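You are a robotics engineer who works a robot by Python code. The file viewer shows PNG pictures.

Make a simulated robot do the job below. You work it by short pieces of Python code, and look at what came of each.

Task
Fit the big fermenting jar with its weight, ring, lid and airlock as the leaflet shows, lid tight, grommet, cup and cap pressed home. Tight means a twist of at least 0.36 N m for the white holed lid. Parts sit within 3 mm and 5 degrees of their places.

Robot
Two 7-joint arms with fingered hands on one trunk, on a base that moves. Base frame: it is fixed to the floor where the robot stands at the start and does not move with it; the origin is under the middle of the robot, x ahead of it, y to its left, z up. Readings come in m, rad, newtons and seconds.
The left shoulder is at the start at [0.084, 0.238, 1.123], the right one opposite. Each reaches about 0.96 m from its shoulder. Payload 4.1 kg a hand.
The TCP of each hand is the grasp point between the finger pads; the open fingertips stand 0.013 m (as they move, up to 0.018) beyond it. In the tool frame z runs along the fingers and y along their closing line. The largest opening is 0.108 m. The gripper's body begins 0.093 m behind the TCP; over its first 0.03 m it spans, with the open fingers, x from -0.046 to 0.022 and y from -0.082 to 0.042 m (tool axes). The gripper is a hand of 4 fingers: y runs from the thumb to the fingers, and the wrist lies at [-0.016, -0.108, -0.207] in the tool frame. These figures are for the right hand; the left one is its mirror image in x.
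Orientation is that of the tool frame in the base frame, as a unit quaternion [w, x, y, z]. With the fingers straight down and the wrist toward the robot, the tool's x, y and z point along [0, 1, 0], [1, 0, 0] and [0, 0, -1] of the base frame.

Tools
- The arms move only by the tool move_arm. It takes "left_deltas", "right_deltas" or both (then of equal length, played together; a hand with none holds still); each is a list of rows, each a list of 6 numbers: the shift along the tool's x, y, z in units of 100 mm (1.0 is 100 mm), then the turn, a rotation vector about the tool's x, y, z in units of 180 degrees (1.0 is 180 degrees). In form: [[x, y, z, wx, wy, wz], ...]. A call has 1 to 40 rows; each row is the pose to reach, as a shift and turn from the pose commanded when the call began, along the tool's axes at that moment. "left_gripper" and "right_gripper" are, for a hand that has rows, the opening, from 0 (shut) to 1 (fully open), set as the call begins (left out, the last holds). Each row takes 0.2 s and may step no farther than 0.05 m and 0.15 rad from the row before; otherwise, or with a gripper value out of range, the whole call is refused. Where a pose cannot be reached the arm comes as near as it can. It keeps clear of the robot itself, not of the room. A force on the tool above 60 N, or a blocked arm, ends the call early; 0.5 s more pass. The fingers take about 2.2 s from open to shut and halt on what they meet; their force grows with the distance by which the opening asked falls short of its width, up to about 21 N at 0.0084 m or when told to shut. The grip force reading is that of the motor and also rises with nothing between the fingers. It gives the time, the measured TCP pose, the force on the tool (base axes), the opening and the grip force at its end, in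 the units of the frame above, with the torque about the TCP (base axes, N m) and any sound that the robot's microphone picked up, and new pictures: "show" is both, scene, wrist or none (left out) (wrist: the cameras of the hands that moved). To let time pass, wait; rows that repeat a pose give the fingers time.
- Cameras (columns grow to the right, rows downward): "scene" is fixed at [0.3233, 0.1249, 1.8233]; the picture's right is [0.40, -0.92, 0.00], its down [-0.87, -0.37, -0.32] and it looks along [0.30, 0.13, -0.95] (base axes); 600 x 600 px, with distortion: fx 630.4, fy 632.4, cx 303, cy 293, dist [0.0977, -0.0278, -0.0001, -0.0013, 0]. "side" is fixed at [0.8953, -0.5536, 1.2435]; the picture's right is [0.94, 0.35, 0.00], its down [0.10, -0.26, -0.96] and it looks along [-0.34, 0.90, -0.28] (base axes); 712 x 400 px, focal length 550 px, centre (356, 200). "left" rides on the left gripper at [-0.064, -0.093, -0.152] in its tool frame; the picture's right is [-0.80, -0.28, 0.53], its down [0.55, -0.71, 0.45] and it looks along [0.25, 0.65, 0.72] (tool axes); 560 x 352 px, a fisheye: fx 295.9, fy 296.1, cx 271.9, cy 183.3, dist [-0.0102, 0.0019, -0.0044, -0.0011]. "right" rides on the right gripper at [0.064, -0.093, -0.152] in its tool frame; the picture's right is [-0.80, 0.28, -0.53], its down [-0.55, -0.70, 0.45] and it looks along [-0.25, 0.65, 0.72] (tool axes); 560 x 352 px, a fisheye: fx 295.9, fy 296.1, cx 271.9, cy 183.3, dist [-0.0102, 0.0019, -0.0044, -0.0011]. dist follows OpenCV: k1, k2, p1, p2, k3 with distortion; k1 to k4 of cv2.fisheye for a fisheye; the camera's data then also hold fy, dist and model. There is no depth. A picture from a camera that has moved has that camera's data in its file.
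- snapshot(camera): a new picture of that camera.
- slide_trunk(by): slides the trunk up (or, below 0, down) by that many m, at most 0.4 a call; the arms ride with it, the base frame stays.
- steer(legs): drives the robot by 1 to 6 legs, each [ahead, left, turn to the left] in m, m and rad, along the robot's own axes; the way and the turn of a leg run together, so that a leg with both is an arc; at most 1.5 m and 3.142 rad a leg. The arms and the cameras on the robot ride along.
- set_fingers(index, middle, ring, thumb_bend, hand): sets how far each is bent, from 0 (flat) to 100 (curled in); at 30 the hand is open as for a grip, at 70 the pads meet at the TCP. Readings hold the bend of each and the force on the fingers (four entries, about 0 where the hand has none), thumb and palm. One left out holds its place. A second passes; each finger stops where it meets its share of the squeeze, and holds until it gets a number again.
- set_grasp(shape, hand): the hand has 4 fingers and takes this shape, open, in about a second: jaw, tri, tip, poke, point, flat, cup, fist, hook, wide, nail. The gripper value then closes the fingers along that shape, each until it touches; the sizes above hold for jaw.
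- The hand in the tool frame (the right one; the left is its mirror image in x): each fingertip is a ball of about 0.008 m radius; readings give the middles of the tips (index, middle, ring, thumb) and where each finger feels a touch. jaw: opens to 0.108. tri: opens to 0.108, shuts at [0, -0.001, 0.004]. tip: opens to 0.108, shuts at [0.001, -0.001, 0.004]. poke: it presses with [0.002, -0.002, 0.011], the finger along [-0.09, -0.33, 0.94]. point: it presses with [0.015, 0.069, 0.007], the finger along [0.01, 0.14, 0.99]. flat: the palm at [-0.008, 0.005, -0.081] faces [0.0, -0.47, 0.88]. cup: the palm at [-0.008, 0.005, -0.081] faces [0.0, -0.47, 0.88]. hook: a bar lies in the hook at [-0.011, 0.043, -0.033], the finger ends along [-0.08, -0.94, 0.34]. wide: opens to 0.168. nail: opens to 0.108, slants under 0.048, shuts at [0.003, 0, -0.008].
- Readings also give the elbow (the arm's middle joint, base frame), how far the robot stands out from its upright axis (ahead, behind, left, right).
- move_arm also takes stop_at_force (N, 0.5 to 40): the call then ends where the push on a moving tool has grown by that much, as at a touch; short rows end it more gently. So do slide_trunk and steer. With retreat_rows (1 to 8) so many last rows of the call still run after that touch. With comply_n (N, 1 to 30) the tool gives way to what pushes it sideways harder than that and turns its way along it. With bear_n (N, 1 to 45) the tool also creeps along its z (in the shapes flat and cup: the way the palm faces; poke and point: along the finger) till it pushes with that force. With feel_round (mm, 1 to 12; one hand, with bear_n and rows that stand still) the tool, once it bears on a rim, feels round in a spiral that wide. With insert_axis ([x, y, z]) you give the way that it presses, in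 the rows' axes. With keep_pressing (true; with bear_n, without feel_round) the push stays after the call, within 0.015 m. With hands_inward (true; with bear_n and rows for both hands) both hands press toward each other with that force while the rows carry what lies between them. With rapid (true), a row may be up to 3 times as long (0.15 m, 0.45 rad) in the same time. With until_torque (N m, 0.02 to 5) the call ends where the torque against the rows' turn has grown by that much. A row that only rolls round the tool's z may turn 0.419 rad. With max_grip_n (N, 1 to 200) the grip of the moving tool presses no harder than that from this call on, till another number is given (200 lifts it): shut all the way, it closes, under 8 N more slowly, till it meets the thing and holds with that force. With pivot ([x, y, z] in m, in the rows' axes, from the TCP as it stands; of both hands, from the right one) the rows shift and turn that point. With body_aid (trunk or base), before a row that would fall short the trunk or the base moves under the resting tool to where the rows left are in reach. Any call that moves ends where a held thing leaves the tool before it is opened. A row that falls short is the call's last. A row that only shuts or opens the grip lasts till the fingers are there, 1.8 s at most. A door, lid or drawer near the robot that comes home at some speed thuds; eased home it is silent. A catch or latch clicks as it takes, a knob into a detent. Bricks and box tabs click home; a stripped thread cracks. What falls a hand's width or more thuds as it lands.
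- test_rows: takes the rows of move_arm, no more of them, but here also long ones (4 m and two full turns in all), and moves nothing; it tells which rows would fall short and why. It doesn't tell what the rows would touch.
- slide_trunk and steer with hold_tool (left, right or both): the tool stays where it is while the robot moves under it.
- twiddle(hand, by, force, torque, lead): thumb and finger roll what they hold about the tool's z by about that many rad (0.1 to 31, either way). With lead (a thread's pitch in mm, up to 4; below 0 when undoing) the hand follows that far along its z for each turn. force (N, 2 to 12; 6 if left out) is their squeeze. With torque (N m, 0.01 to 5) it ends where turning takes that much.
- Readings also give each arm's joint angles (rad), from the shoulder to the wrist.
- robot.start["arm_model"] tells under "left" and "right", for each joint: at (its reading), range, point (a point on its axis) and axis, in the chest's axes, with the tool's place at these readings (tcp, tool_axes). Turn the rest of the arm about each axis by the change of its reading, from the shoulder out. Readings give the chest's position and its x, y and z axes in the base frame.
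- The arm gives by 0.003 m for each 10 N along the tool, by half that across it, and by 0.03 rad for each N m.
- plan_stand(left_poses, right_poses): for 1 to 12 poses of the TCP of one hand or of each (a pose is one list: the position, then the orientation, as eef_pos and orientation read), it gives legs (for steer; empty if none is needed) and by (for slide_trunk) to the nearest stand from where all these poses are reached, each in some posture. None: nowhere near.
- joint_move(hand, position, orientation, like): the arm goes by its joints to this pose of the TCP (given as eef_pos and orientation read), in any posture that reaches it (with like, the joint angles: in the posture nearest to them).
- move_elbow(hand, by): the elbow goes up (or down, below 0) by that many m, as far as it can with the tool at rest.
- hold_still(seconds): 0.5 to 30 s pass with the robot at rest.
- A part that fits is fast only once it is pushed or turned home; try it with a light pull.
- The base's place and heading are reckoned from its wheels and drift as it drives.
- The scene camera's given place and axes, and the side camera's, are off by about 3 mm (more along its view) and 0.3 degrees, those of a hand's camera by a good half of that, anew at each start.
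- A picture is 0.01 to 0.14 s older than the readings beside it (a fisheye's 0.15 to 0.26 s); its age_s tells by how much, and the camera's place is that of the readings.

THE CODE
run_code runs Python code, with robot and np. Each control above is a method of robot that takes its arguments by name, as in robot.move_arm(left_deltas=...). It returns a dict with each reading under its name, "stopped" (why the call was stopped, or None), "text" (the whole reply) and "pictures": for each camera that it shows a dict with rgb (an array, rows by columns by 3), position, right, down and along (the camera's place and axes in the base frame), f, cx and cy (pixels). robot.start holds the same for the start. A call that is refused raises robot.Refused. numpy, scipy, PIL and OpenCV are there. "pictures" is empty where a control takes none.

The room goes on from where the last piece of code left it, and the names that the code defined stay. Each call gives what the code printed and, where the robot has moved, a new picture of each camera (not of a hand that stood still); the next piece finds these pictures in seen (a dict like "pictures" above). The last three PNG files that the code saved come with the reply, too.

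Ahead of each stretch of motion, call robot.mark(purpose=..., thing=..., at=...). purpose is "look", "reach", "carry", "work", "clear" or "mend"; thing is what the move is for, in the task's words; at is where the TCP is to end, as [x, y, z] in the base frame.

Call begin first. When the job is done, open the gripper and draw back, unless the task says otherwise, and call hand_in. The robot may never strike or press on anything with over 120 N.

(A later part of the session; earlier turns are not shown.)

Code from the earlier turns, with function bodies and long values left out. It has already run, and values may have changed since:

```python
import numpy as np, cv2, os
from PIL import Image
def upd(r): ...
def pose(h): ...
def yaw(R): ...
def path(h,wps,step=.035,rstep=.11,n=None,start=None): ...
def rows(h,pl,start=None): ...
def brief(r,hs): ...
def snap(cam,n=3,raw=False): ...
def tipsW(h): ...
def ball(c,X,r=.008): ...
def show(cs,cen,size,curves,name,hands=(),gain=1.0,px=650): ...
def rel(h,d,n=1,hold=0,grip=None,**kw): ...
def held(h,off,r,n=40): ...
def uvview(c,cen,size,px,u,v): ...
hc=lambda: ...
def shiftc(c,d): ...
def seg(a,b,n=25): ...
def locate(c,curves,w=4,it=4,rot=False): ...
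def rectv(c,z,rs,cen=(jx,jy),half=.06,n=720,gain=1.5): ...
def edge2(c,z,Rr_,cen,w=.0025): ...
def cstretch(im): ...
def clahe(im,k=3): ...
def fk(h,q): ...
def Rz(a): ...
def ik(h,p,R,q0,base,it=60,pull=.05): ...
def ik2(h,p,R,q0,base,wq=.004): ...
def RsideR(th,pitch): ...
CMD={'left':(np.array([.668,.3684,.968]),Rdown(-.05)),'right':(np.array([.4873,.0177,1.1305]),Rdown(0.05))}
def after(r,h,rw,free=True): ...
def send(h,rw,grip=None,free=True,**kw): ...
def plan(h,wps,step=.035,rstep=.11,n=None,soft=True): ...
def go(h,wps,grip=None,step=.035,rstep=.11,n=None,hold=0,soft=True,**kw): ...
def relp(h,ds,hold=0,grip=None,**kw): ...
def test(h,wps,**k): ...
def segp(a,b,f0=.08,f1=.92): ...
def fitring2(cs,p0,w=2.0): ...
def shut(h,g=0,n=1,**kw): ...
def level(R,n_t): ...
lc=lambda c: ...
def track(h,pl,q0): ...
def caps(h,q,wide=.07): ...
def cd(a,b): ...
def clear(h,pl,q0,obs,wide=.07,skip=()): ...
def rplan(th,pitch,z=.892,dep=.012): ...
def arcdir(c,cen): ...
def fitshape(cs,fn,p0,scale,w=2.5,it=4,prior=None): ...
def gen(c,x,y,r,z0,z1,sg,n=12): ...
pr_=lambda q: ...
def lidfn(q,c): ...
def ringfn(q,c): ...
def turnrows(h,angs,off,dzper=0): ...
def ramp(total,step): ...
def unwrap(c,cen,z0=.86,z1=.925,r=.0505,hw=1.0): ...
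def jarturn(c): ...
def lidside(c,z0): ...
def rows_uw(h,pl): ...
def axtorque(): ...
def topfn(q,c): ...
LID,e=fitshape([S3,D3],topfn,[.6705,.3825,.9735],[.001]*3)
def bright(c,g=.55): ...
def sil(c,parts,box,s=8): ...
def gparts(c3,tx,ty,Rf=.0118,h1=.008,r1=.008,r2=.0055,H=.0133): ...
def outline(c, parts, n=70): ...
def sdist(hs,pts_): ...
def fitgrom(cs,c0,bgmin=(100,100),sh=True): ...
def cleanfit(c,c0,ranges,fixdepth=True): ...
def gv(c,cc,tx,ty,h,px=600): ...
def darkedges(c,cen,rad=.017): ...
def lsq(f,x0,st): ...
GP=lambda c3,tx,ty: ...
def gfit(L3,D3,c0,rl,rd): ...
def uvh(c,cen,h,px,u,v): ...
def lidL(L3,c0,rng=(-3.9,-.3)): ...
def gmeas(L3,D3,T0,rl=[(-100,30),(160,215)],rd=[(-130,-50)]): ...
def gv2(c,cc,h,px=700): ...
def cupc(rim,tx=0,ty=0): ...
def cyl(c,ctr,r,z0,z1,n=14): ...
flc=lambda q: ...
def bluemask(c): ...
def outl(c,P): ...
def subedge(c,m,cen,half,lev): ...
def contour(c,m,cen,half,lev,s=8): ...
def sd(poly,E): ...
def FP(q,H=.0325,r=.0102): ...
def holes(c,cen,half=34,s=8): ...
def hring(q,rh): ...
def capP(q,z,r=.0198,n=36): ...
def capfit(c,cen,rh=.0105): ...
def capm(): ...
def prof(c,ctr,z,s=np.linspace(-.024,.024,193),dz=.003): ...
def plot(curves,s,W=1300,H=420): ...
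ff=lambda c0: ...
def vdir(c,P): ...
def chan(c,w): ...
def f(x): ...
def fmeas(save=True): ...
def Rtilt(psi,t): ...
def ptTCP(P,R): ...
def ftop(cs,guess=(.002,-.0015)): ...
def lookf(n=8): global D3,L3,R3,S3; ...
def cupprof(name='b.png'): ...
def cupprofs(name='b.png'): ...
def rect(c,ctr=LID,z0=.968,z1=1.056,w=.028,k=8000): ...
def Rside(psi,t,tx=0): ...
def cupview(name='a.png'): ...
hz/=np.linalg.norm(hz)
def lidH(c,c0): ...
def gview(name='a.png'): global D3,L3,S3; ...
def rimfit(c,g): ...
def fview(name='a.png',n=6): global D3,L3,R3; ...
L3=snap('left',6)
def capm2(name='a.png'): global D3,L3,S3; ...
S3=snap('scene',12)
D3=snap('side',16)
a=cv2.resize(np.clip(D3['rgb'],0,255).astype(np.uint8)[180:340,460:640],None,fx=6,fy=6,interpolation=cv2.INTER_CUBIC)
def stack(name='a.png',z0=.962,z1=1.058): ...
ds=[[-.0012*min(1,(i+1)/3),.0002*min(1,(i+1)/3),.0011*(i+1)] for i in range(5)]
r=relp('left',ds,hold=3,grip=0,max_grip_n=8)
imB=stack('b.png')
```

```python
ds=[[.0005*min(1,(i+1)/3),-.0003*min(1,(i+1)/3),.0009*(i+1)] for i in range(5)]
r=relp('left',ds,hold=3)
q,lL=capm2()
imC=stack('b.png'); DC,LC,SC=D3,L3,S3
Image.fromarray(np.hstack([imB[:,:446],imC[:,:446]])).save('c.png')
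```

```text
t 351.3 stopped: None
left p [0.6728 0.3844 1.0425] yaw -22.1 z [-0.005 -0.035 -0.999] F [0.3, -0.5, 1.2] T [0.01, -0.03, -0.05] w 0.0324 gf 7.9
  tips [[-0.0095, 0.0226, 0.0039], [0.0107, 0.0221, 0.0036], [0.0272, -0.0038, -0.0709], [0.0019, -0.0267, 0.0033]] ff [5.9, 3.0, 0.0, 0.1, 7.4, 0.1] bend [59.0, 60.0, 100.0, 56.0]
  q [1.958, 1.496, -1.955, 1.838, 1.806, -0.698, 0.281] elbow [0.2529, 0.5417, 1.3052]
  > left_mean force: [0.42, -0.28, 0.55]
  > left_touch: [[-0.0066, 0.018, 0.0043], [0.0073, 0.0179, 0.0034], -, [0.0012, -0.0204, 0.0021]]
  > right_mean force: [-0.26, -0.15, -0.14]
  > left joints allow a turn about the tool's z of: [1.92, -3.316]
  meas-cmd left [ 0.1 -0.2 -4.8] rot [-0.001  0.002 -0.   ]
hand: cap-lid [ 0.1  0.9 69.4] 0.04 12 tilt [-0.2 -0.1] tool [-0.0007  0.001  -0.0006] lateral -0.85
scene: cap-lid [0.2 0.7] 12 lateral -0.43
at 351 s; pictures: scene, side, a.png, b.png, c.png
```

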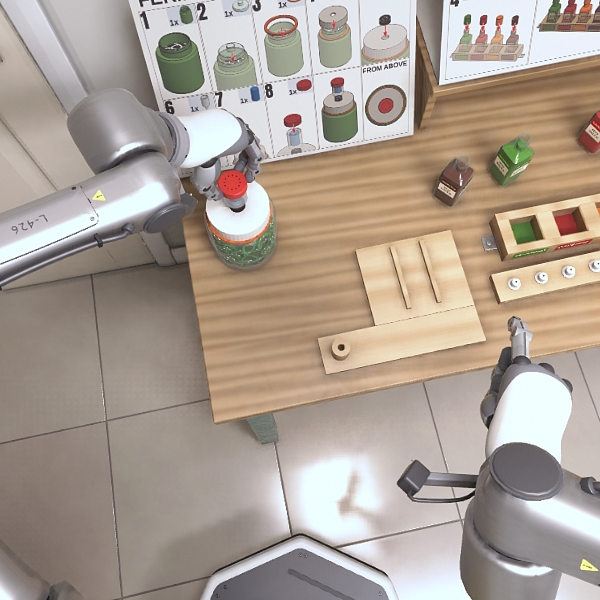

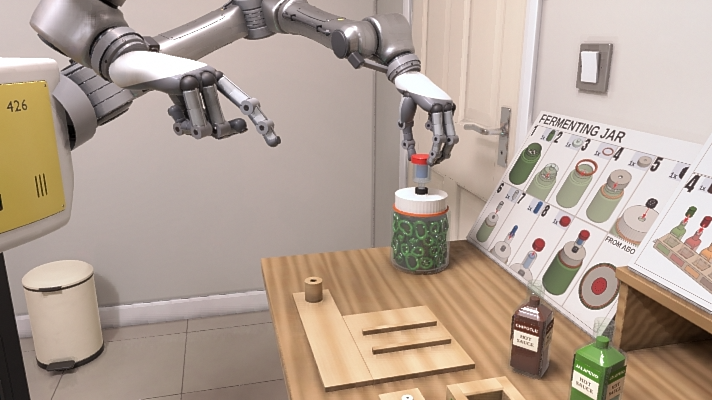

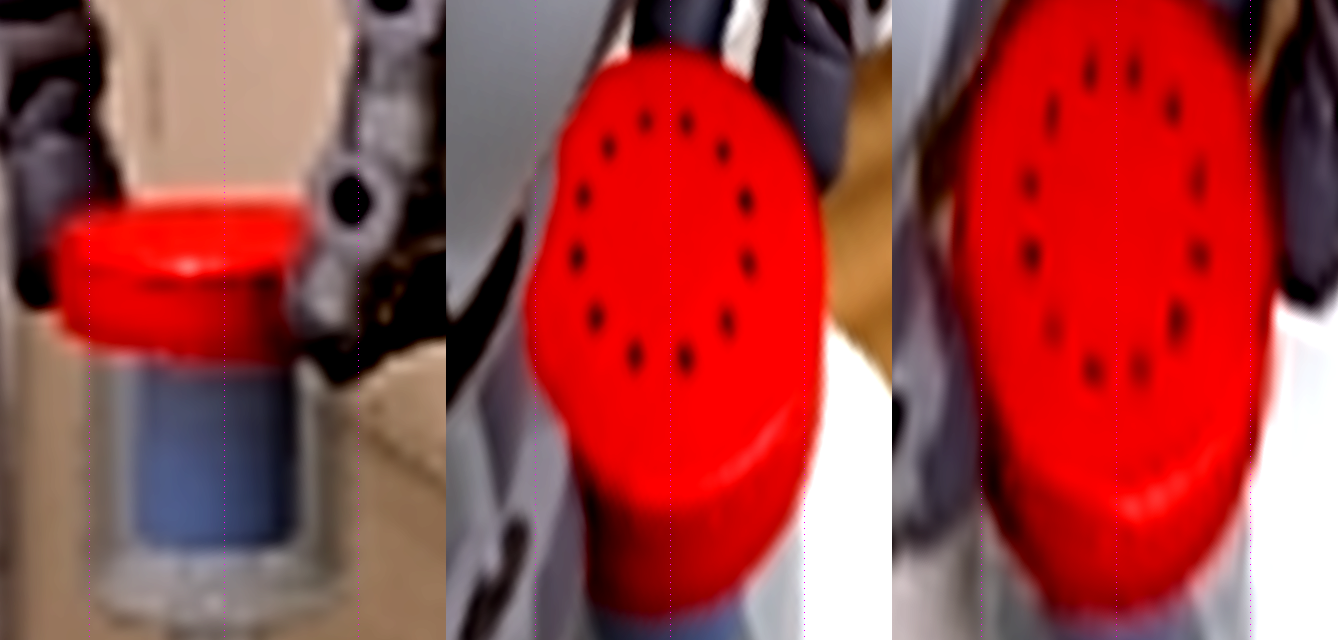

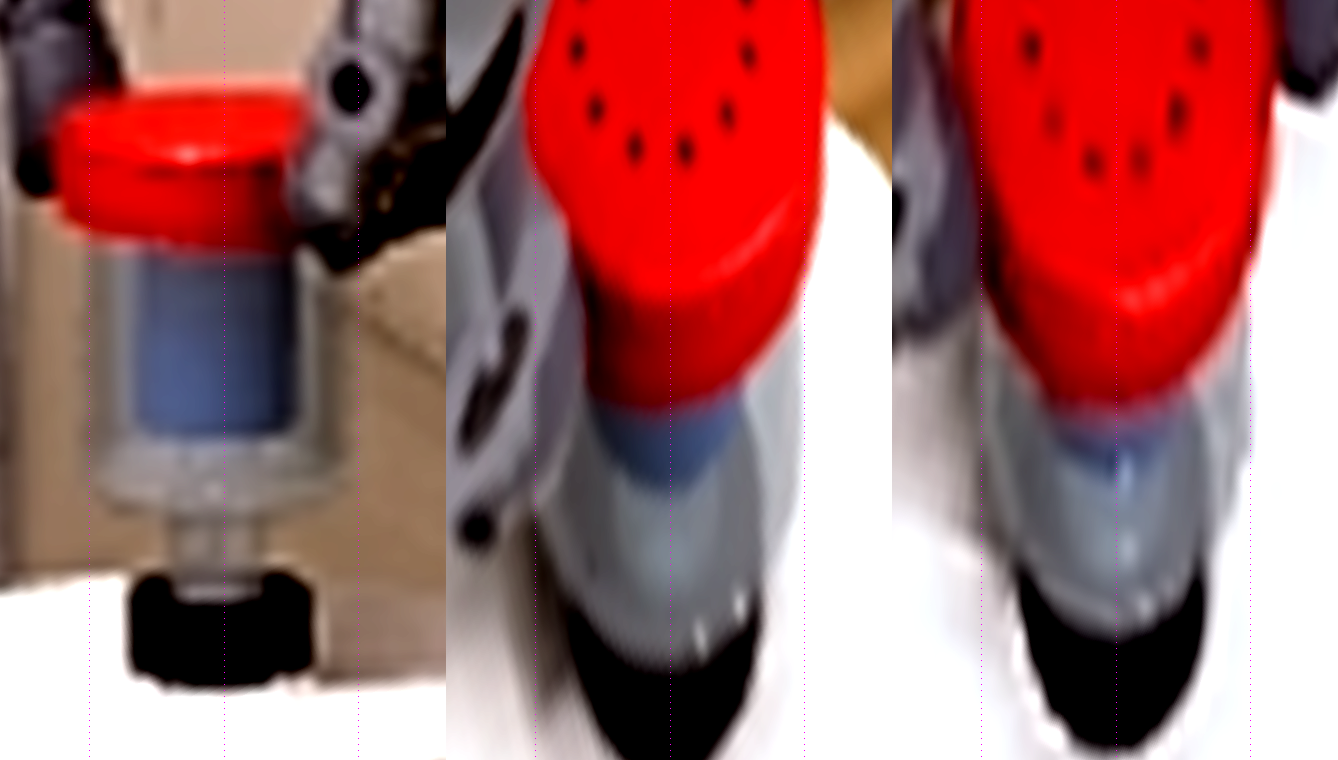

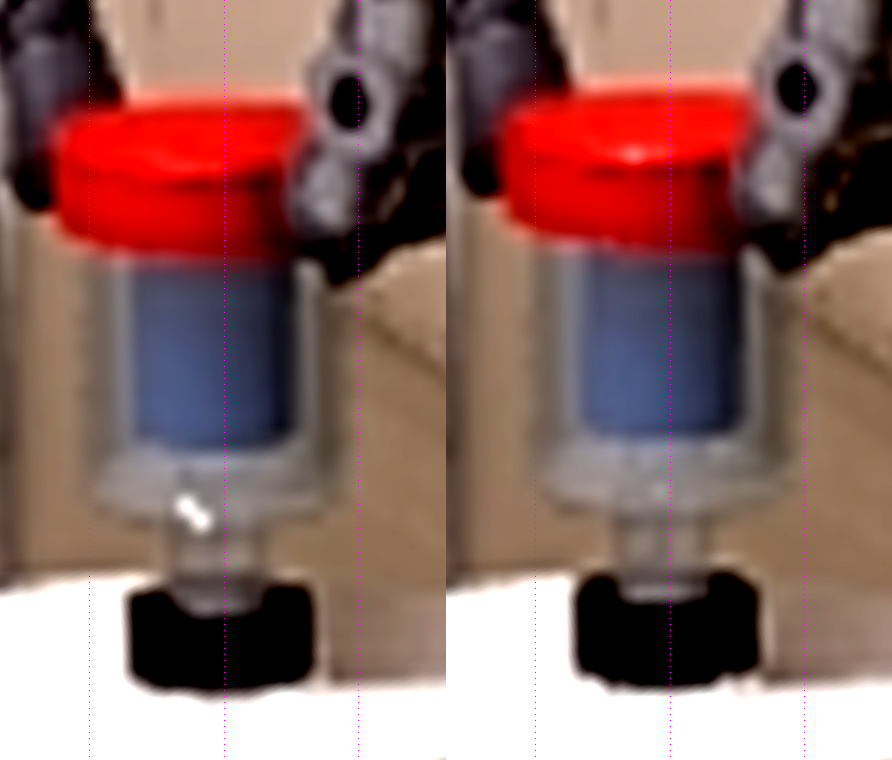

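```python
import linecache
fn_=gview.__code__.co_filename; print(fn_, fview.__code__.co_filename, cupview.__code__.co_filename, capm2.__code__.co_filename, cupprof.__code__.co_filename)
import re
def num(s): 
    m=re.findall(r'\d+',s); return int(m[-1]) if m else -1
a_,b_=num(cupprof.__code__.co_filename),num(fview.__code__.co_filename)
pat=re.sub(r'\d+(?!.*\d)','%d',fn_)
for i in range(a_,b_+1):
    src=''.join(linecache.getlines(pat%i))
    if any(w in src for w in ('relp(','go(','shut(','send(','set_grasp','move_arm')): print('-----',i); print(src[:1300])
```

```text
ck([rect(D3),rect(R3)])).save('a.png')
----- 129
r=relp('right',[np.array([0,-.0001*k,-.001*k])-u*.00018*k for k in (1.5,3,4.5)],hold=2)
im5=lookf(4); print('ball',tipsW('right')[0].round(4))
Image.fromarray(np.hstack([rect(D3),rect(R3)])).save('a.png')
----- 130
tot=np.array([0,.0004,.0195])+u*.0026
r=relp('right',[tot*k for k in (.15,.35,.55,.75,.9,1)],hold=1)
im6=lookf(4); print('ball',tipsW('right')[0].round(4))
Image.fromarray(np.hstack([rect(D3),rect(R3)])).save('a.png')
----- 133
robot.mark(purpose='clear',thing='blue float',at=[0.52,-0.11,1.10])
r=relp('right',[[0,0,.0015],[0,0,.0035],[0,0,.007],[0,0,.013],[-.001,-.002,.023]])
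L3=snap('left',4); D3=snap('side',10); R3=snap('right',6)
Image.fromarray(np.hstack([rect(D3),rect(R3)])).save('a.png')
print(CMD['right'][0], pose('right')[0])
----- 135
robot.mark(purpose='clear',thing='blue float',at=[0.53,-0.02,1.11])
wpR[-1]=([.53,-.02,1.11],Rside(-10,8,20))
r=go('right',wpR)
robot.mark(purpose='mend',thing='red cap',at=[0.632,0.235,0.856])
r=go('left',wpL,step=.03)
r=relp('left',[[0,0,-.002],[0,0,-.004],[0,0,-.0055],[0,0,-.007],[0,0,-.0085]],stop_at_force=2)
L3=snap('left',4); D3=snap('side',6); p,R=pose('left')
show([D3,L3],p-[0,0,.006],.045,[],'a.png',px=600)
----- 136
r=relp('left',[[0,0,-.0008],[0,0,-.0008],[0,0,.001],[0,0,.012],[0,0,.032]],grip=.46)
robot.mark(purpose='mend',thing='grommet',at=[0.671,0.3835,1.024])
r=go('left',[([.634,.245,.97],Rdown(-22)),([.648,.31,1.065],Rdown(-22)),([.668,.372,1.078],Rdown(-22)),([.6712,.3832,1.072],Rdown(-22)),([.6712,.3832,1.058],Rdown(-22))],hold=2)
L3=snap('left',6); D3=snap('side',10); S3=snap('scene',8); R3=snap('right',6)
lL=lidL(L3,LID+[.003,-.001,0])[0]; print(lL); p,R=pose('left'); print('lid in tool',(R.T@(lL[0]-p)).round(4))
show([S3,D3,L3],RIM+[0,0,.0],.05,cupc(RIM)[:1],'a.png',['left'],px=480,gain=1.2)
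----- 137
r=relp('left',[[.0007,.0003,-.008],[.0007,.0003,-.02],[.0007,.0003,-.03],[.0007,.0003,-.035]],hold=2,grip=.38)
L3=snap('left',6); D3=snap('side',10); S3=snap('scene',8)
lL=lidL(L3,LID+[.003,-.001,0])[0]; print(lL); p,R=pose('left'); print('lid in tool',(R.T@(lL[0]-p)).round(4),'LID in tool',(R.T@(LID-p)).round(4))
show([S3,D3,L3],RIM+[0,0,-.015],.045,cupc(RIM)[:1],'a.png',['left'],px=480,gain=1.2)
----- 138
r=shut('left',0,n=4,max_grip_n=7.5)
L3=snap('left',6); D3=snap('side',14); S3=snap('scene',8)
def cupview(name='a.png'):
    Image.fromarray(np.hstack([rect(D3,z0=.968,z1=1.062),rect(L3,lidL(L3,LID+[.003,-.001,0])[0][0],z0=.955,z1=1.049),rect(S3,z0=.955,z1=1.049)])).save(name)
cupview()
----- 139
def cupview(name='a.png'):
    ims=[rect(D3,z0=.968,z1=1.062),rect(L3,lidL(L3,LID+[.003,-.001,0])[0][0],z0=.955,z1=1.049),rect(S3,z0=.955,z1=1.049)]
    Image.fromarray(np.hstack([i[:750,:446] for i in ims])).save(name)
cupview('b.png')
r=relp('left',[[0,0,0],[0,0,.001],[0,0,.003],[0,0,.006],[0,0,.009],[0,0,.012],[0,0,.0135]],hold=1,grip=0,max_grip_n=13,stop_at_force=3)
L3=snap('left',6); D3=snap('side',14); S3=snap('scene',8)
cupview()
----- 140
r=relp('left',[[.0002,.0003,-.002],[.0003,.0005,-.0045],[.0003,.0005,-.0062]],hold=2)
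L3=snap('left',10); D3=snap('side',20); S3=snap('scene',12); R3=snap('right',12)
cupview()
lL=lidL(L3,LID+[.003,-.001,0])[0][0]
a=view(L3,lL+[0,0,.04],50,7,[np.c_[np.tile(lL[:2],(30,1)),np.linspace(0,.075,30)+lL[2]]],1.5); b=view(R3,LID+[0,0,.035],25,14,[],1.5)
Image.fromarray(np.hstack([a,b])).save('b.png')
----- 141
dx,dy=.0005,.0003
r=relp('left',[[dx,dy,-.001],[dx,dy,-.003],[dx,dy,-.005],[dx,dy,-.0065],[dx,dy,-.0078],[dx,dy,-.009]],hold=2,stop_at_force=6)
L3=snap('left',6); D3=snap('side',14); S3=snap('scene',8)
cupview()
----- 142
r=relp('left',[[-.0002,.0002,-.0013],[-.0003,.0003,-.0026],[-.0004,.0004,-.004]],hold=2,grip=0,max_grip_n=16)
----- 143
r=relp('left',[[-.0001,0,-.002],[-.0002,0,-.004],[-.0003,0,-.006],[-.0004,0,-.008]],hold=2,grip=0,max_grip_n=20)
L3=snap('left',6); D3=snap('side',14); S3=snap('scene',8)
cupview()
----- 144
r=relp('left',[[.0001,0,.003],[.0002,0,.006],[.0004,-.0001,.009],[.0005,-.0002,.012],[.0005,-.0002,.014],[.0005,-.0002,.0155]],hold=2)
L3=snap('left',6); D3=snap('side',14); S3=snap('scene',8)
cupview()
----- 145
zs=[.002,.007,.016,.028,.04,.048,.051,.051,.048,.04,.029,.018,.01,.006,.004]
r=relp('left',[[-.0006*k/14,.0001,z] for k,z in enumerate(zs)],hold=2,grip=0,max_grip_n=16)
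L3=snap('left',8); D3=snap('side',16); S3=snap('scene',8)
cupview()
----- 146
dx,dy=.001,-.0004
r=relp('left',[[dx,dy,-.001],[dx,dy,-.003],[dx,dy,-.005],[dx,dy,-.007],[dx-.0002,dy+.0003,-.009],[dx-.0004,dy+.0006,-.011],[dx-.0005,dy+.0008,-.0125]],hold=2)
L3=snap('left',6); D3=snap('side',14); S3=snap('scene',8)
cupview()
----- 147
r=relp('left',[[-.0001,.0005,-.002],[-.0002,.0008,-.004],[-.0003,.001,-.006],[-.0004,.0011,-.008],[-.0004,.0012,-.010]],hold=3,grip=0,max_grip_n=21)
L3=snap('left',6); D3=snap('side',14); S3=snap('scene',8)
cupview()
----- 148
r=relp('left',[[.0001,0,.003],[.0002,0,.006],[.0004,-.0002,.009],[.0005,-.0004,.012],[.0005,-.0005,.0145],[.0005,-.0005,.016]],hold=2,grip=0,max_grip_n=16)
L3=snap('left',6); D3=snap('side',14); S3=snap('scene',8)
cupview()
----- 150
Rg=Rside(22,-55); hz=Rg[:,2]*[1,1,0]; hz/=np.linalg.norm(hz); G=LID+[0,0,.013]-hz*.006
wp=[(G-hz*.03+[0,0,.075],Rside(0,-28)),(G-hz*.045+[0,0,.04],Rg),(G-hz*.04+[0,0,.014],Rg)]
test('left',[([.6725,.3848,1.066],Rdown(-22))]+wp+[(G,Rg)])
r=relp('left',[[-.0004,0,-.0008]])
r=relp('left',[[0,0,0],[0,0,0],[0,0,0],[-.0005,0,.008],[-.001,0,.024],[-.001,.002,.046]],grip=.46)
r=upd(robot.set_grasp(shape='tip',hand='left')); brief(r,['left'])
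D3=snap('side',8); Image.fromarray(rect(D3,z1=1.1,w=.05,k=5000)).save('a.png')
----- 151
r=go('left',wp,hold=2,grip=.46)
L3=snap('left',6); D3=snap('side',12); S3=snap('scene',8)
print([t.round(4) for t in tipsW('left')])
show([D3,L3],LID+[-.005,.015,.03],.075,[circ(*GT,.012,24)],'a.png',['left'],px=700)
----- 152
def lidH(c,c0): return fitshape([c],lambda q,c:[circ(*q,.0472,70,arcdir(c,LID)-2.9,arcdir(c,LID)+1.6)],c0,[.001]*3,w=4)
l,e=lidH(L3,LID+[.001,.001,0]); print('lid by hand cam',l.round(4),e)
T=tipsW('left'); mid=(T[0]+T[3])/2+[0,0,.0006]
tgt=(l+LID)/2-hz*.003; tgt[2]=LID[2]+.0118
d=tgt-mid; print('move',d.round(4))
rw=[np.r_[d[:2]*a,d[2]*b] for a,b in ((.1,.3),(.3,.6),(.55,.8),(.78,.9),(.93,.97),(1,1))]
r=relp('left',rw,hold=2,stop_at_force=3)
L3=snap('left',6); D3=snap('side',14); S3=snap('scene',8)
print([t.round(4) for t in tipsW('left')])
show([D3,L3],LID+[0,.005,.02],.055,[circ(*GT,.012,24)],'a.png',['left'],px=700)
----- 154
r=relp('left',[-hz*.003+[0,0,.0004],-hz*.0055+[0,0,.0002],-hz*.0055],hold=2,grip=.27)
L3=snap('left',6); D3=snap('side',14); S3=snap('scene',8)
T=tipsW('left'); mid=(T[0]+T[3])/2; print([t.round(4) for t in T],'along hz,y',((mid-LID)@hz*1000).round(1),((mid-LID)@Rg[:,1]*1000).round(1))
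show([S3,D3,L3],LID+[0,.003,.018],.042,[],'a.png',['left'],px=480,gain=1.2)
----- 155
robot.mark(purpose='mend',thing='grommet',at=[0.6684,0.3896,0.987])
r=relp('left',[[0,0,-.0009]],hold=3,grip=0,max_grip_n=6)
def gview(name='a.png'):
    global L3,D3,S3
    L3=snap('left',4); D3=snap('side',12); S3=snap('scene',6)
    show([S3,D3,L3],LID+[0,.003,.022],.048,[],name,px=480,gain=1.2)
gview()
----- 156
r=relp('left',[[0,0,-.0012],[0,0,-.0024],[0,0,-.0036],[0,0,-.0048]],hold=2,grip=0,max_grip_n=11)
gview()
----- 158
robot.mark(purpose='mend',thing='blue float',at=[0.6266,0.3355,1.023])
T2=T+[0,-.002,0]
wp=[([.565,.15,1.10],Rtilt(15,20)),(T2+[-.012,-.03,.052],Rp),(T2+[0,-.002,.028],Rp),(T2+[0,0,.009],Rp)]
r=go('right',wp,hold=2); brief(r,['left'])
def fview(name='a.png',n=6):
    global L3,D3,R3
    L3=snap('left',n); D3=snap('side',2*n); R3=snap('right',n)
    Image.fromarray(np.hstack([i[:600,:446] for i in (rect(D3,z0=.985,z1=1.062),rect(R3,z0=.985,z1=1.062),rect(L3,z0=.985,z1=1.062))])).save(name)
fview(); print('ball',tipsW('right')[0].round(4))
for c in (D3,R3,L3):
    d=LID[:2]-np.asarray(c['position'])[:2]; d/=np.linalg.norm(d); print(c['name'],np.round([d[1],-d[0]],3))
at 351 s; pictures: none, as the robot has not moved
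```

```python
robot.mark(purpose='mend',thing='grommet',at=[0.6726,0.384,1.045])
zs=[.002,.007,.016,.028,.04,.048,.051,.051,.048,.04,.029,.018,.01,.0055,.0035]
r=relp('left',[[0,-.0004*k/14,z] for k,z in enumerate(zs)],hold=1)
q,lL=capm2()
imD=stack('b.png')
```

```text
t 355.0 stopped: None
left p [0.6715 0.3841 1.0478] yaw -22.1 z [-0.007 -0.033 -0.999] F [-0.3, -0.8, -0.4] T [0.02, 0.01, -0.01] w 0.0316 gf 7.7
  tips [[-0.0095, 0.0226, 0.0039], [0.0107, 0.0221, 0.0036], [0.0272, -0.0038, -0.0709], [0.0019, -0.0267, 0.0033]] ff [5.7, 3.1, 0.0, 0.1, 7.8, 0.0] bend [59.0, 60.0, 100.0, 57.0]
  q [1.984, 1.494, -1.974, 1.836, 1.82, -0.703, 0.274] elbow [0.2503, 0.5449, 1.3059]
  > left_touch: [[-0.0076, 0.0179, 0.0036], [0.0068, 0.0167, 0.0028], -, [0.0007, -0.0203, 0.0025]]
  > left joints allow a turn about the tool's z of: [1.92, -3.316]
  meas-cmd left [-1.2 -0.1 -1.8] rot [ 0.001  0.003 -0.   ]
hand: cap-lid [-1.   0.6 74. ] 0.06 12 tilt [ 0.6 -0.4] tool [ 0.0003 -0.0005  0.0014] lateral -0.82
scene: cap-lid [-0.7  0.2] 12 lateral -0.57
at 355 s; pictures: scene, left, side, a.png, b.png
```

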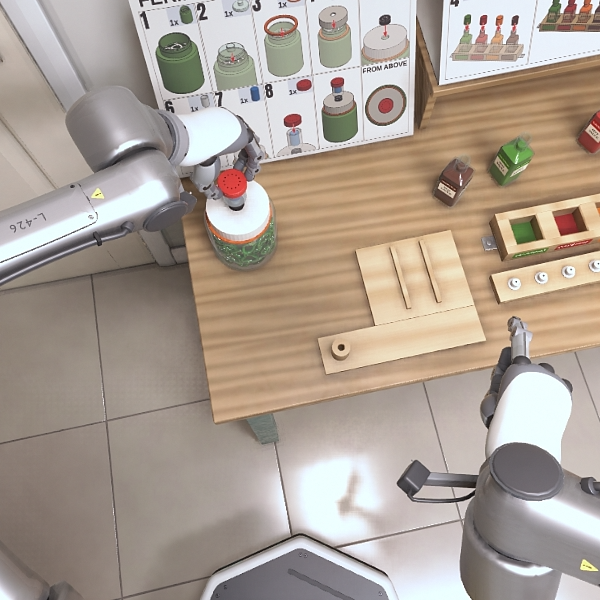

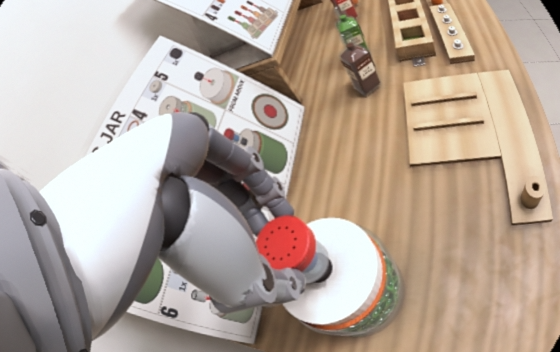

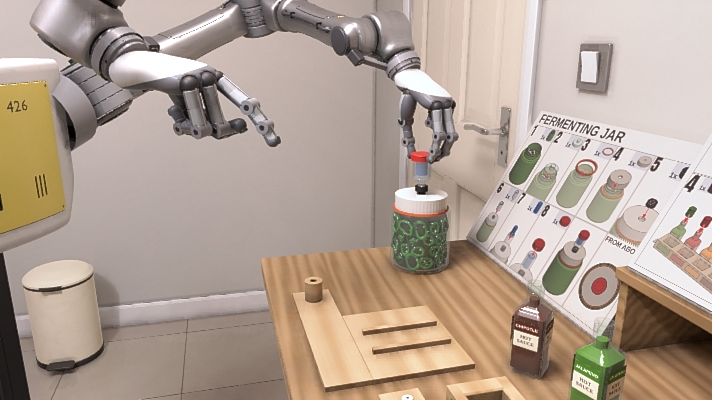

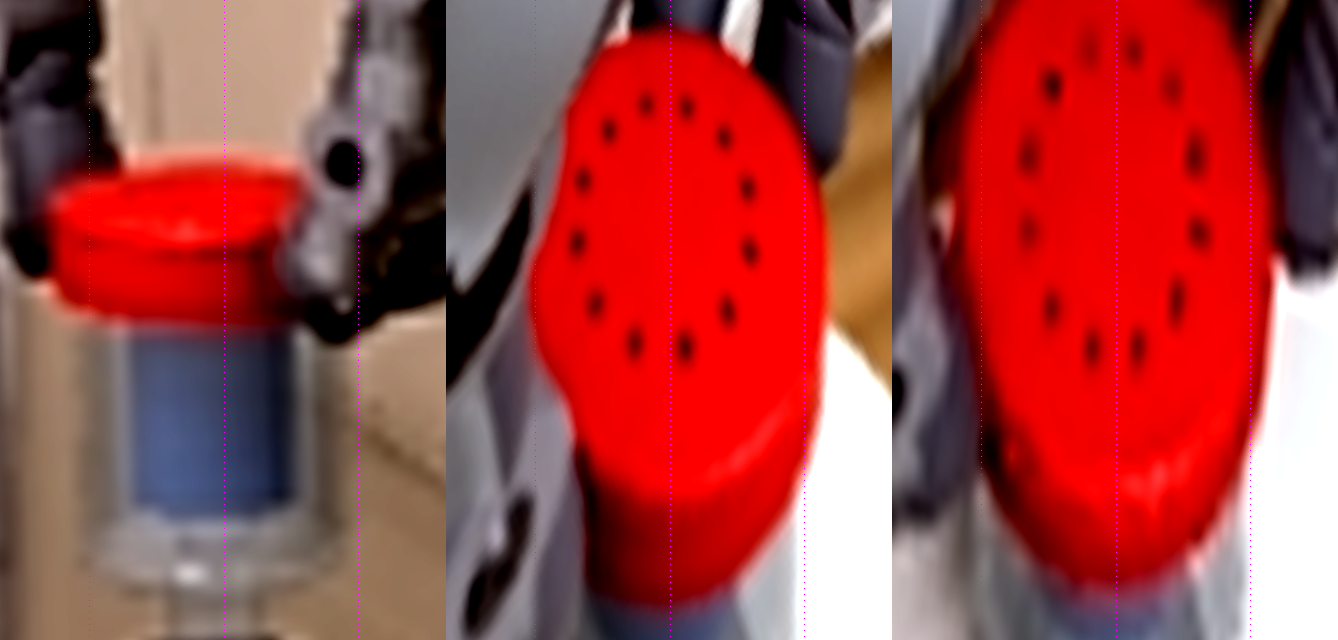

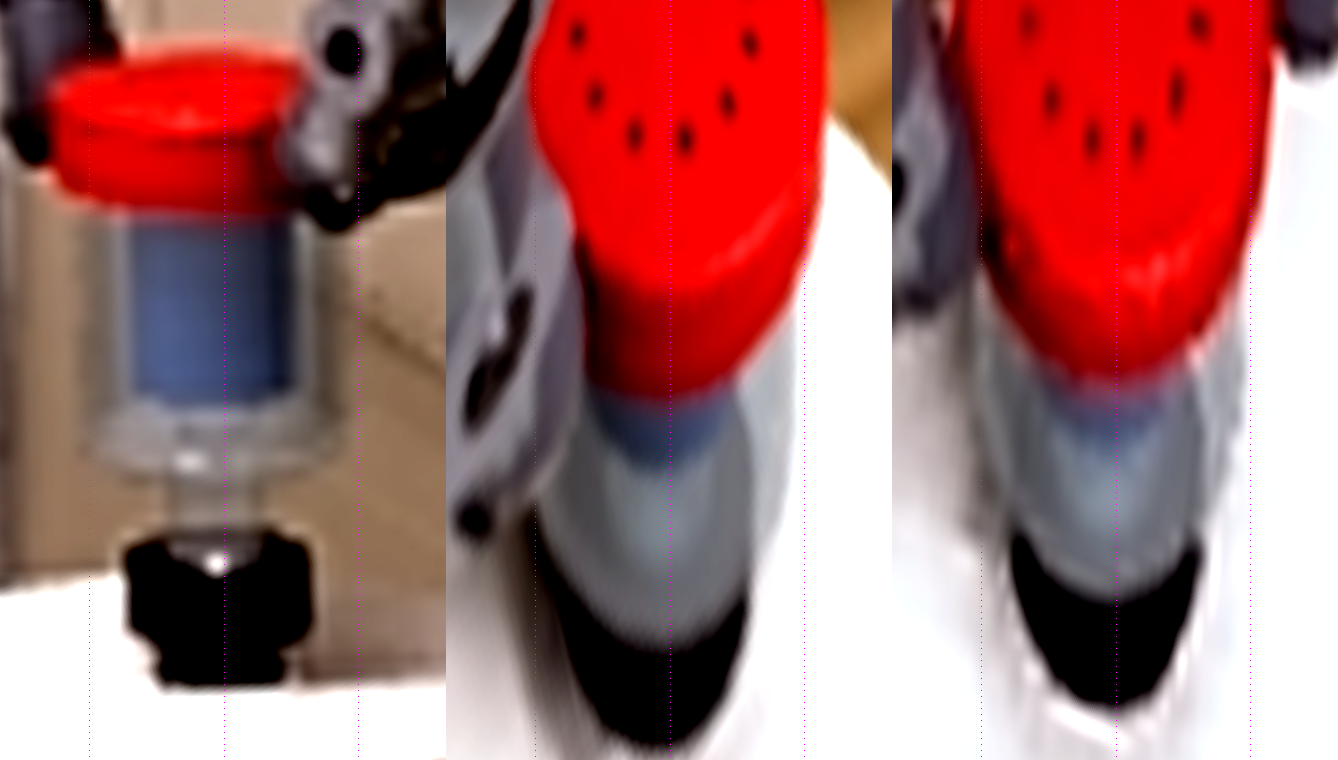

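```python
dx,dy=.0009,-.0008
r=relp('left',[[dx*.6,dy*.6,-.001],[dx,dy,-.0025],[dx,dy,-.004],[dx,dy,-.0054],[dx,dy,-.0066],[dx,dy,-.0076]],hold=2)
q,lL=capm2()
imE=stack('b.png')
```

```text
t 357.1 stopped: None
left p [0.6727 0.3838 1.042 ] yaw -22.1 z [-0.005 -0.035 -0.999] F [0.1, 0.0, 4.1] T [0.01, 0.01, 0.01] w 0.0301 gf 8.4
  tips [[-0.0096, 0.0231, 0.0048], [0.0107, 0.0221, 0.0036], [0.0272, -0.0038, -0.0709], [0.0019, -0.0267, 0.0033]] ff [4.9, 3.0, 0.1, 0.1, 7.4, 0.0] bend [58.0, 60.0, 100.0, 58.0]
  q [1.97, 1.489, -1.976, 1.836, 1.81, -0.688, 0.281] elbow [0.2522, 0.5415, 1.3086]
  > left_mean force: [-0.04, 0.41, 3.91]
  > left_touch: [[-0.0075, 0.0182, 0.0045], [0.0076, 0.018, 0.0029], -, [0.0013, -0.0204, 0.0027]]
  > right_mean force: [-0.03, 0.03, 0.01]
  > left joints allow a turn about the tool's z of: [1.92, -3.316]
  meas-cmd left [-0.6  0.4  0.4] rot [-0.001  0.001 -0.   ]
hand: cap-lid [ 1.3 -0.9 68.7] 0.05 12 tilt [1.  0.4] tool [-0.0002  0.0028  0.    ] lateral 1.12
scene: cap-lid [ 0.7 -0.5] 12 lateral 0.81
at 357 s; pictures: scene, left, side, a.png, b.png
```

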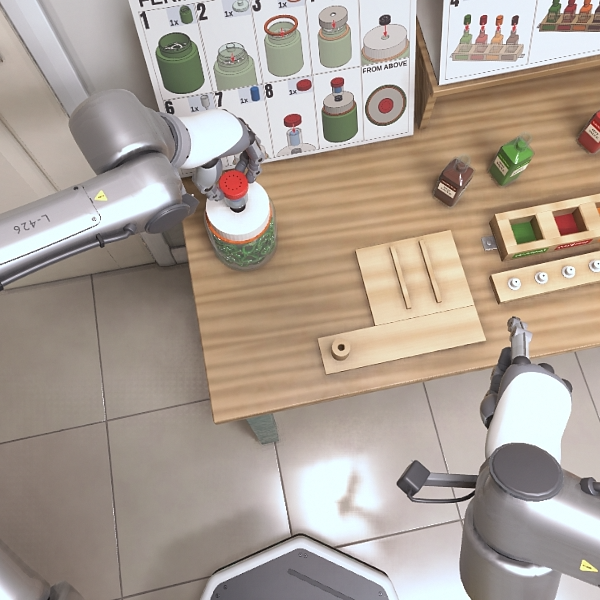

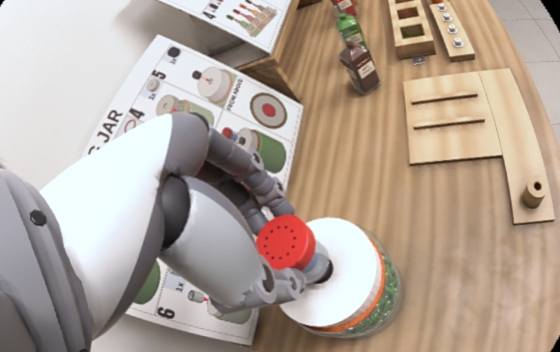

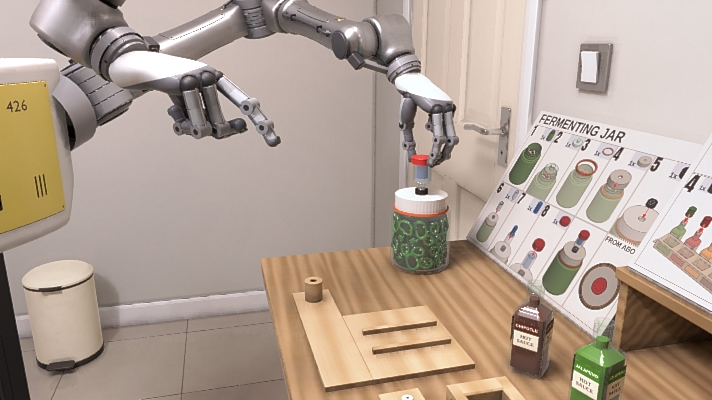

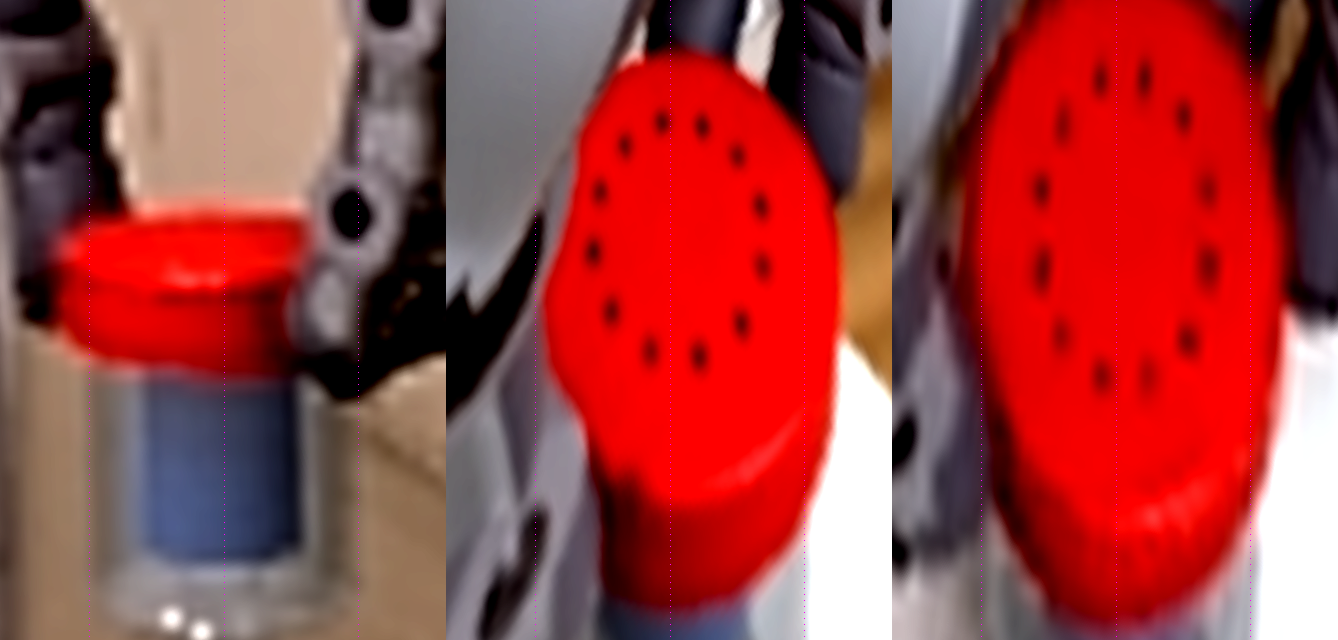

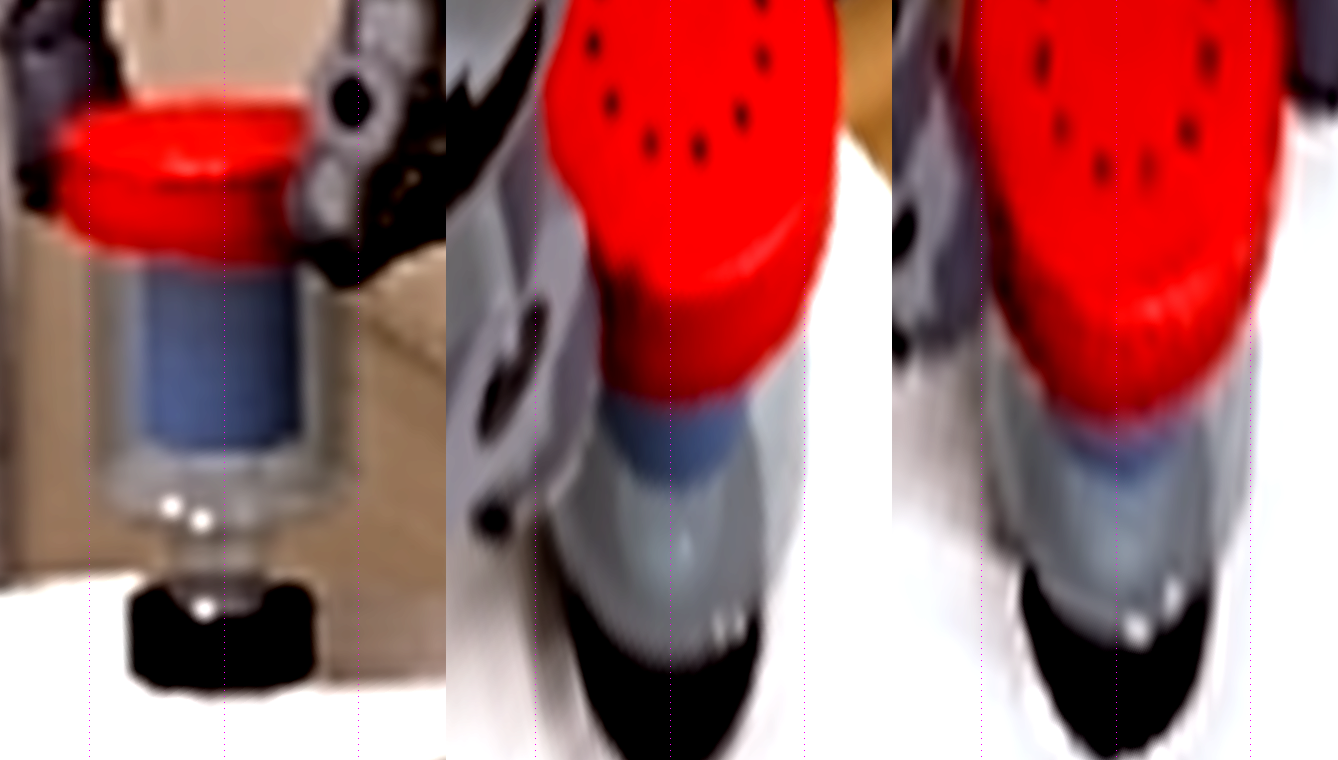

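```python
robot.mark(purpose='mend',thing='grommet',at=[0.6685,0.390,0.9905])
r=relp('left',[[-.0005,.0004,.001],[-.0008,.0006,.0019]])
r=relp('left',[[0,0,0],[0,0,0],[0,0,0],[0,0,.004],[-.0005,0,.016],[-.001,.002,.032]],grip=.5)
r=upd(robot.set_grasp(shape='tip',hand='left')); brief(r,['left'])
CMD['left']=pose('left')
Rg=Rside(22,-55); GP_=np.array([.6685,.390,.9885])
wp=[(GP_-hz*.032+[0,0,.078],Rside(0,-28)),(GP_-hz*.045+[0,0,.04],Rg),(GP_-hz*.035+[0,0,.014],Rg),(GP_-hz*.018+[0,0,.005],Rg),(GP_-hz*.004+[0,0,.003],Rg)]
test('left',wp)
# clearance of the tips from cap and cup along the way
pl=path('left',wp,.035,.11,None,start=CMD['left'])
for p_,R_ in pl:
    out=[]
    for t in ([-0.001,0.033,0.005],[0.003,-0.033,0.003],[0.01,0.012,-0.03],[0.027,-0.004,-0.07]):
        w=p_+R_@np.array(t); rr=np.linalg.norm(w[:2]-LID[:2])-.0196; zz=w[2]-1.0425
        out.append((np.hypot(max(rr,0),max(zz,0))-.008)*1000)
    print(p_.round(3),np.round(out))
q,lL=capm2(); imF=stack('b.png')
```

```text
t 358.0 stopped: None
left p [0.6727 0.3857 1.0422] yaw -22.1 z [-0.005 -0.035 -0.999] F [-0.2, 0.2, 2.0] T [0.0, -0.08, 0.0] w 0.0301 gf 7.6
  tips [[-0.0096, 0.0231, 0.0048], [0.0093, 0.0225, 0.0034], [0.0272, -0.0038, -0.0709], [0.0019, -0.0267, 0.0033]] ff [5.5, 3.8, 0.1, 0.1, 7.2, 0.0] bend [58.0, 59.0, 100.0, 58.0]
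  q [1.972, 1.492, -1.974, 1.84, 1.808, -0.689, 0.283] elbow [0.2494, 0.5431, 1.3086]
  > left_touch: [[-0.0082, 0.0195, 0.0035], [0.006, 0.0173, 0.0037], -, [0.0012, -0.0201, 0.0012]]
  > left joints allow a turn about the tool's z of: [1.92, -3.316]
  meas-cmd left [ 0.3  1.6 -1.4] rot [-0.001  0.001 -0.   ]
t 360.7 stopped: None
left p [0.6707 0.3873 1.0748] yaw -22.1 z [-0.007 -0.033 -0.999] F [1.2, 0.1, 0.1] T [0.01, -0.01, 0.02] w 0.0545 gf 0.0
  tips [[-0.0098, 0.0348, 0.0037], [0.0105, 0.0352, 0.0044], [0.0269, -0.008, -0.0597], [0.0028, -0.0361, 0.0029]] ff [0.1, 0.0, 0.0, 0.0, 0.0, 0.0] bend [50.0, 50.0, 95.0, 50.0]
  q [2.004, 1.503, -1.93, 1.812, 1.859, -0.768, 0.248] elbow [0.2427, 0.5433, 1.3104]
  > left joints allow a turn about the tool's z of: [1.745, -3.142]
  meas-cmd left [-0.8  0.8 -0.4] rot [ 0.001  0.002 -0.   ]
t 361.6 stopped: None
left p [0.6704 0.3874 1.0748] yaw -22.1 z [-0.007 -0.033 -0.999] F [-0.3, 1.4, -0.6] T [0.0, 0.0, -0.01] w 0.1038 gf 0.2
  tips [[-0.0009, 0.058, 0.0039], [0.0101, -0.0041, -0.0471], [0.0269, -0.008, -0.0597], [0.0074, -0.061, 0.0015]] ff [0.0, 0.0, 0.1, 0.0, 0.0, 0.1] bend [31.0, 90.0, 95.0, 30.0]
  q [2.004, 1.504, -1.93, 1.812, 1.859, -0.77, 0.248] elbow [0.2427, 0.5433, 1.3104]
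every row is in reach
left fingertips at the last pose, as now bent (base frame): [[0.723, 0.41, 0.989], [0.647, 0.431, 1.01], [0.636, 0.449, 1.003], [0.61, 0.371, 0.984]]
[0.669 0.39  1.075] [21. 26. 54. 94.]
[0.667 0.396 1.074] [21. 28. 53. 94.]
[0.664 0.402 1.073] [20. 31. 52. 94.]
[0.661 0.408 1.072] [19. 33. 51. 94.]
[0.659 0.414 1.07 ] [19. 35. 52. 95.]
[0.657 0.418 1.068] [19. 37. 52. 96.]
[0.656 0.421 1.065] [20. 37. 53. 97.]
[0.655 0.424 1.062] [21. 37. 53. 97.]
[0.654 0.427 1.057] [22. 36. 53. 97.]
[0.653 0.429 1.051] [24. 35. 54. 97.]
[0.652 0.431 1.043] [27. 35. 54. 97.]
[0.652 0.432 1.032] [29. 33. 55. 97.]
[0.654 0.425 1.007] [24. 27. 48. 89.]
[0.662 0.406 0.993] [10. 12. 27. 68.]
[0.667 0.394 0.992] [ 6.  7. 15. 56.]
hand: cap-lid [ 0.1  0.4 69. ] 0.04 8 tilt [ 0.1 -0.5] tool [-0.0021  0.0053  0.0327] lateral -0.36
scene: cap-lid [3.2 1. ] 9 lateral 1.06
at 362 s; pictures: scene, left, side, a.png, b.png
```

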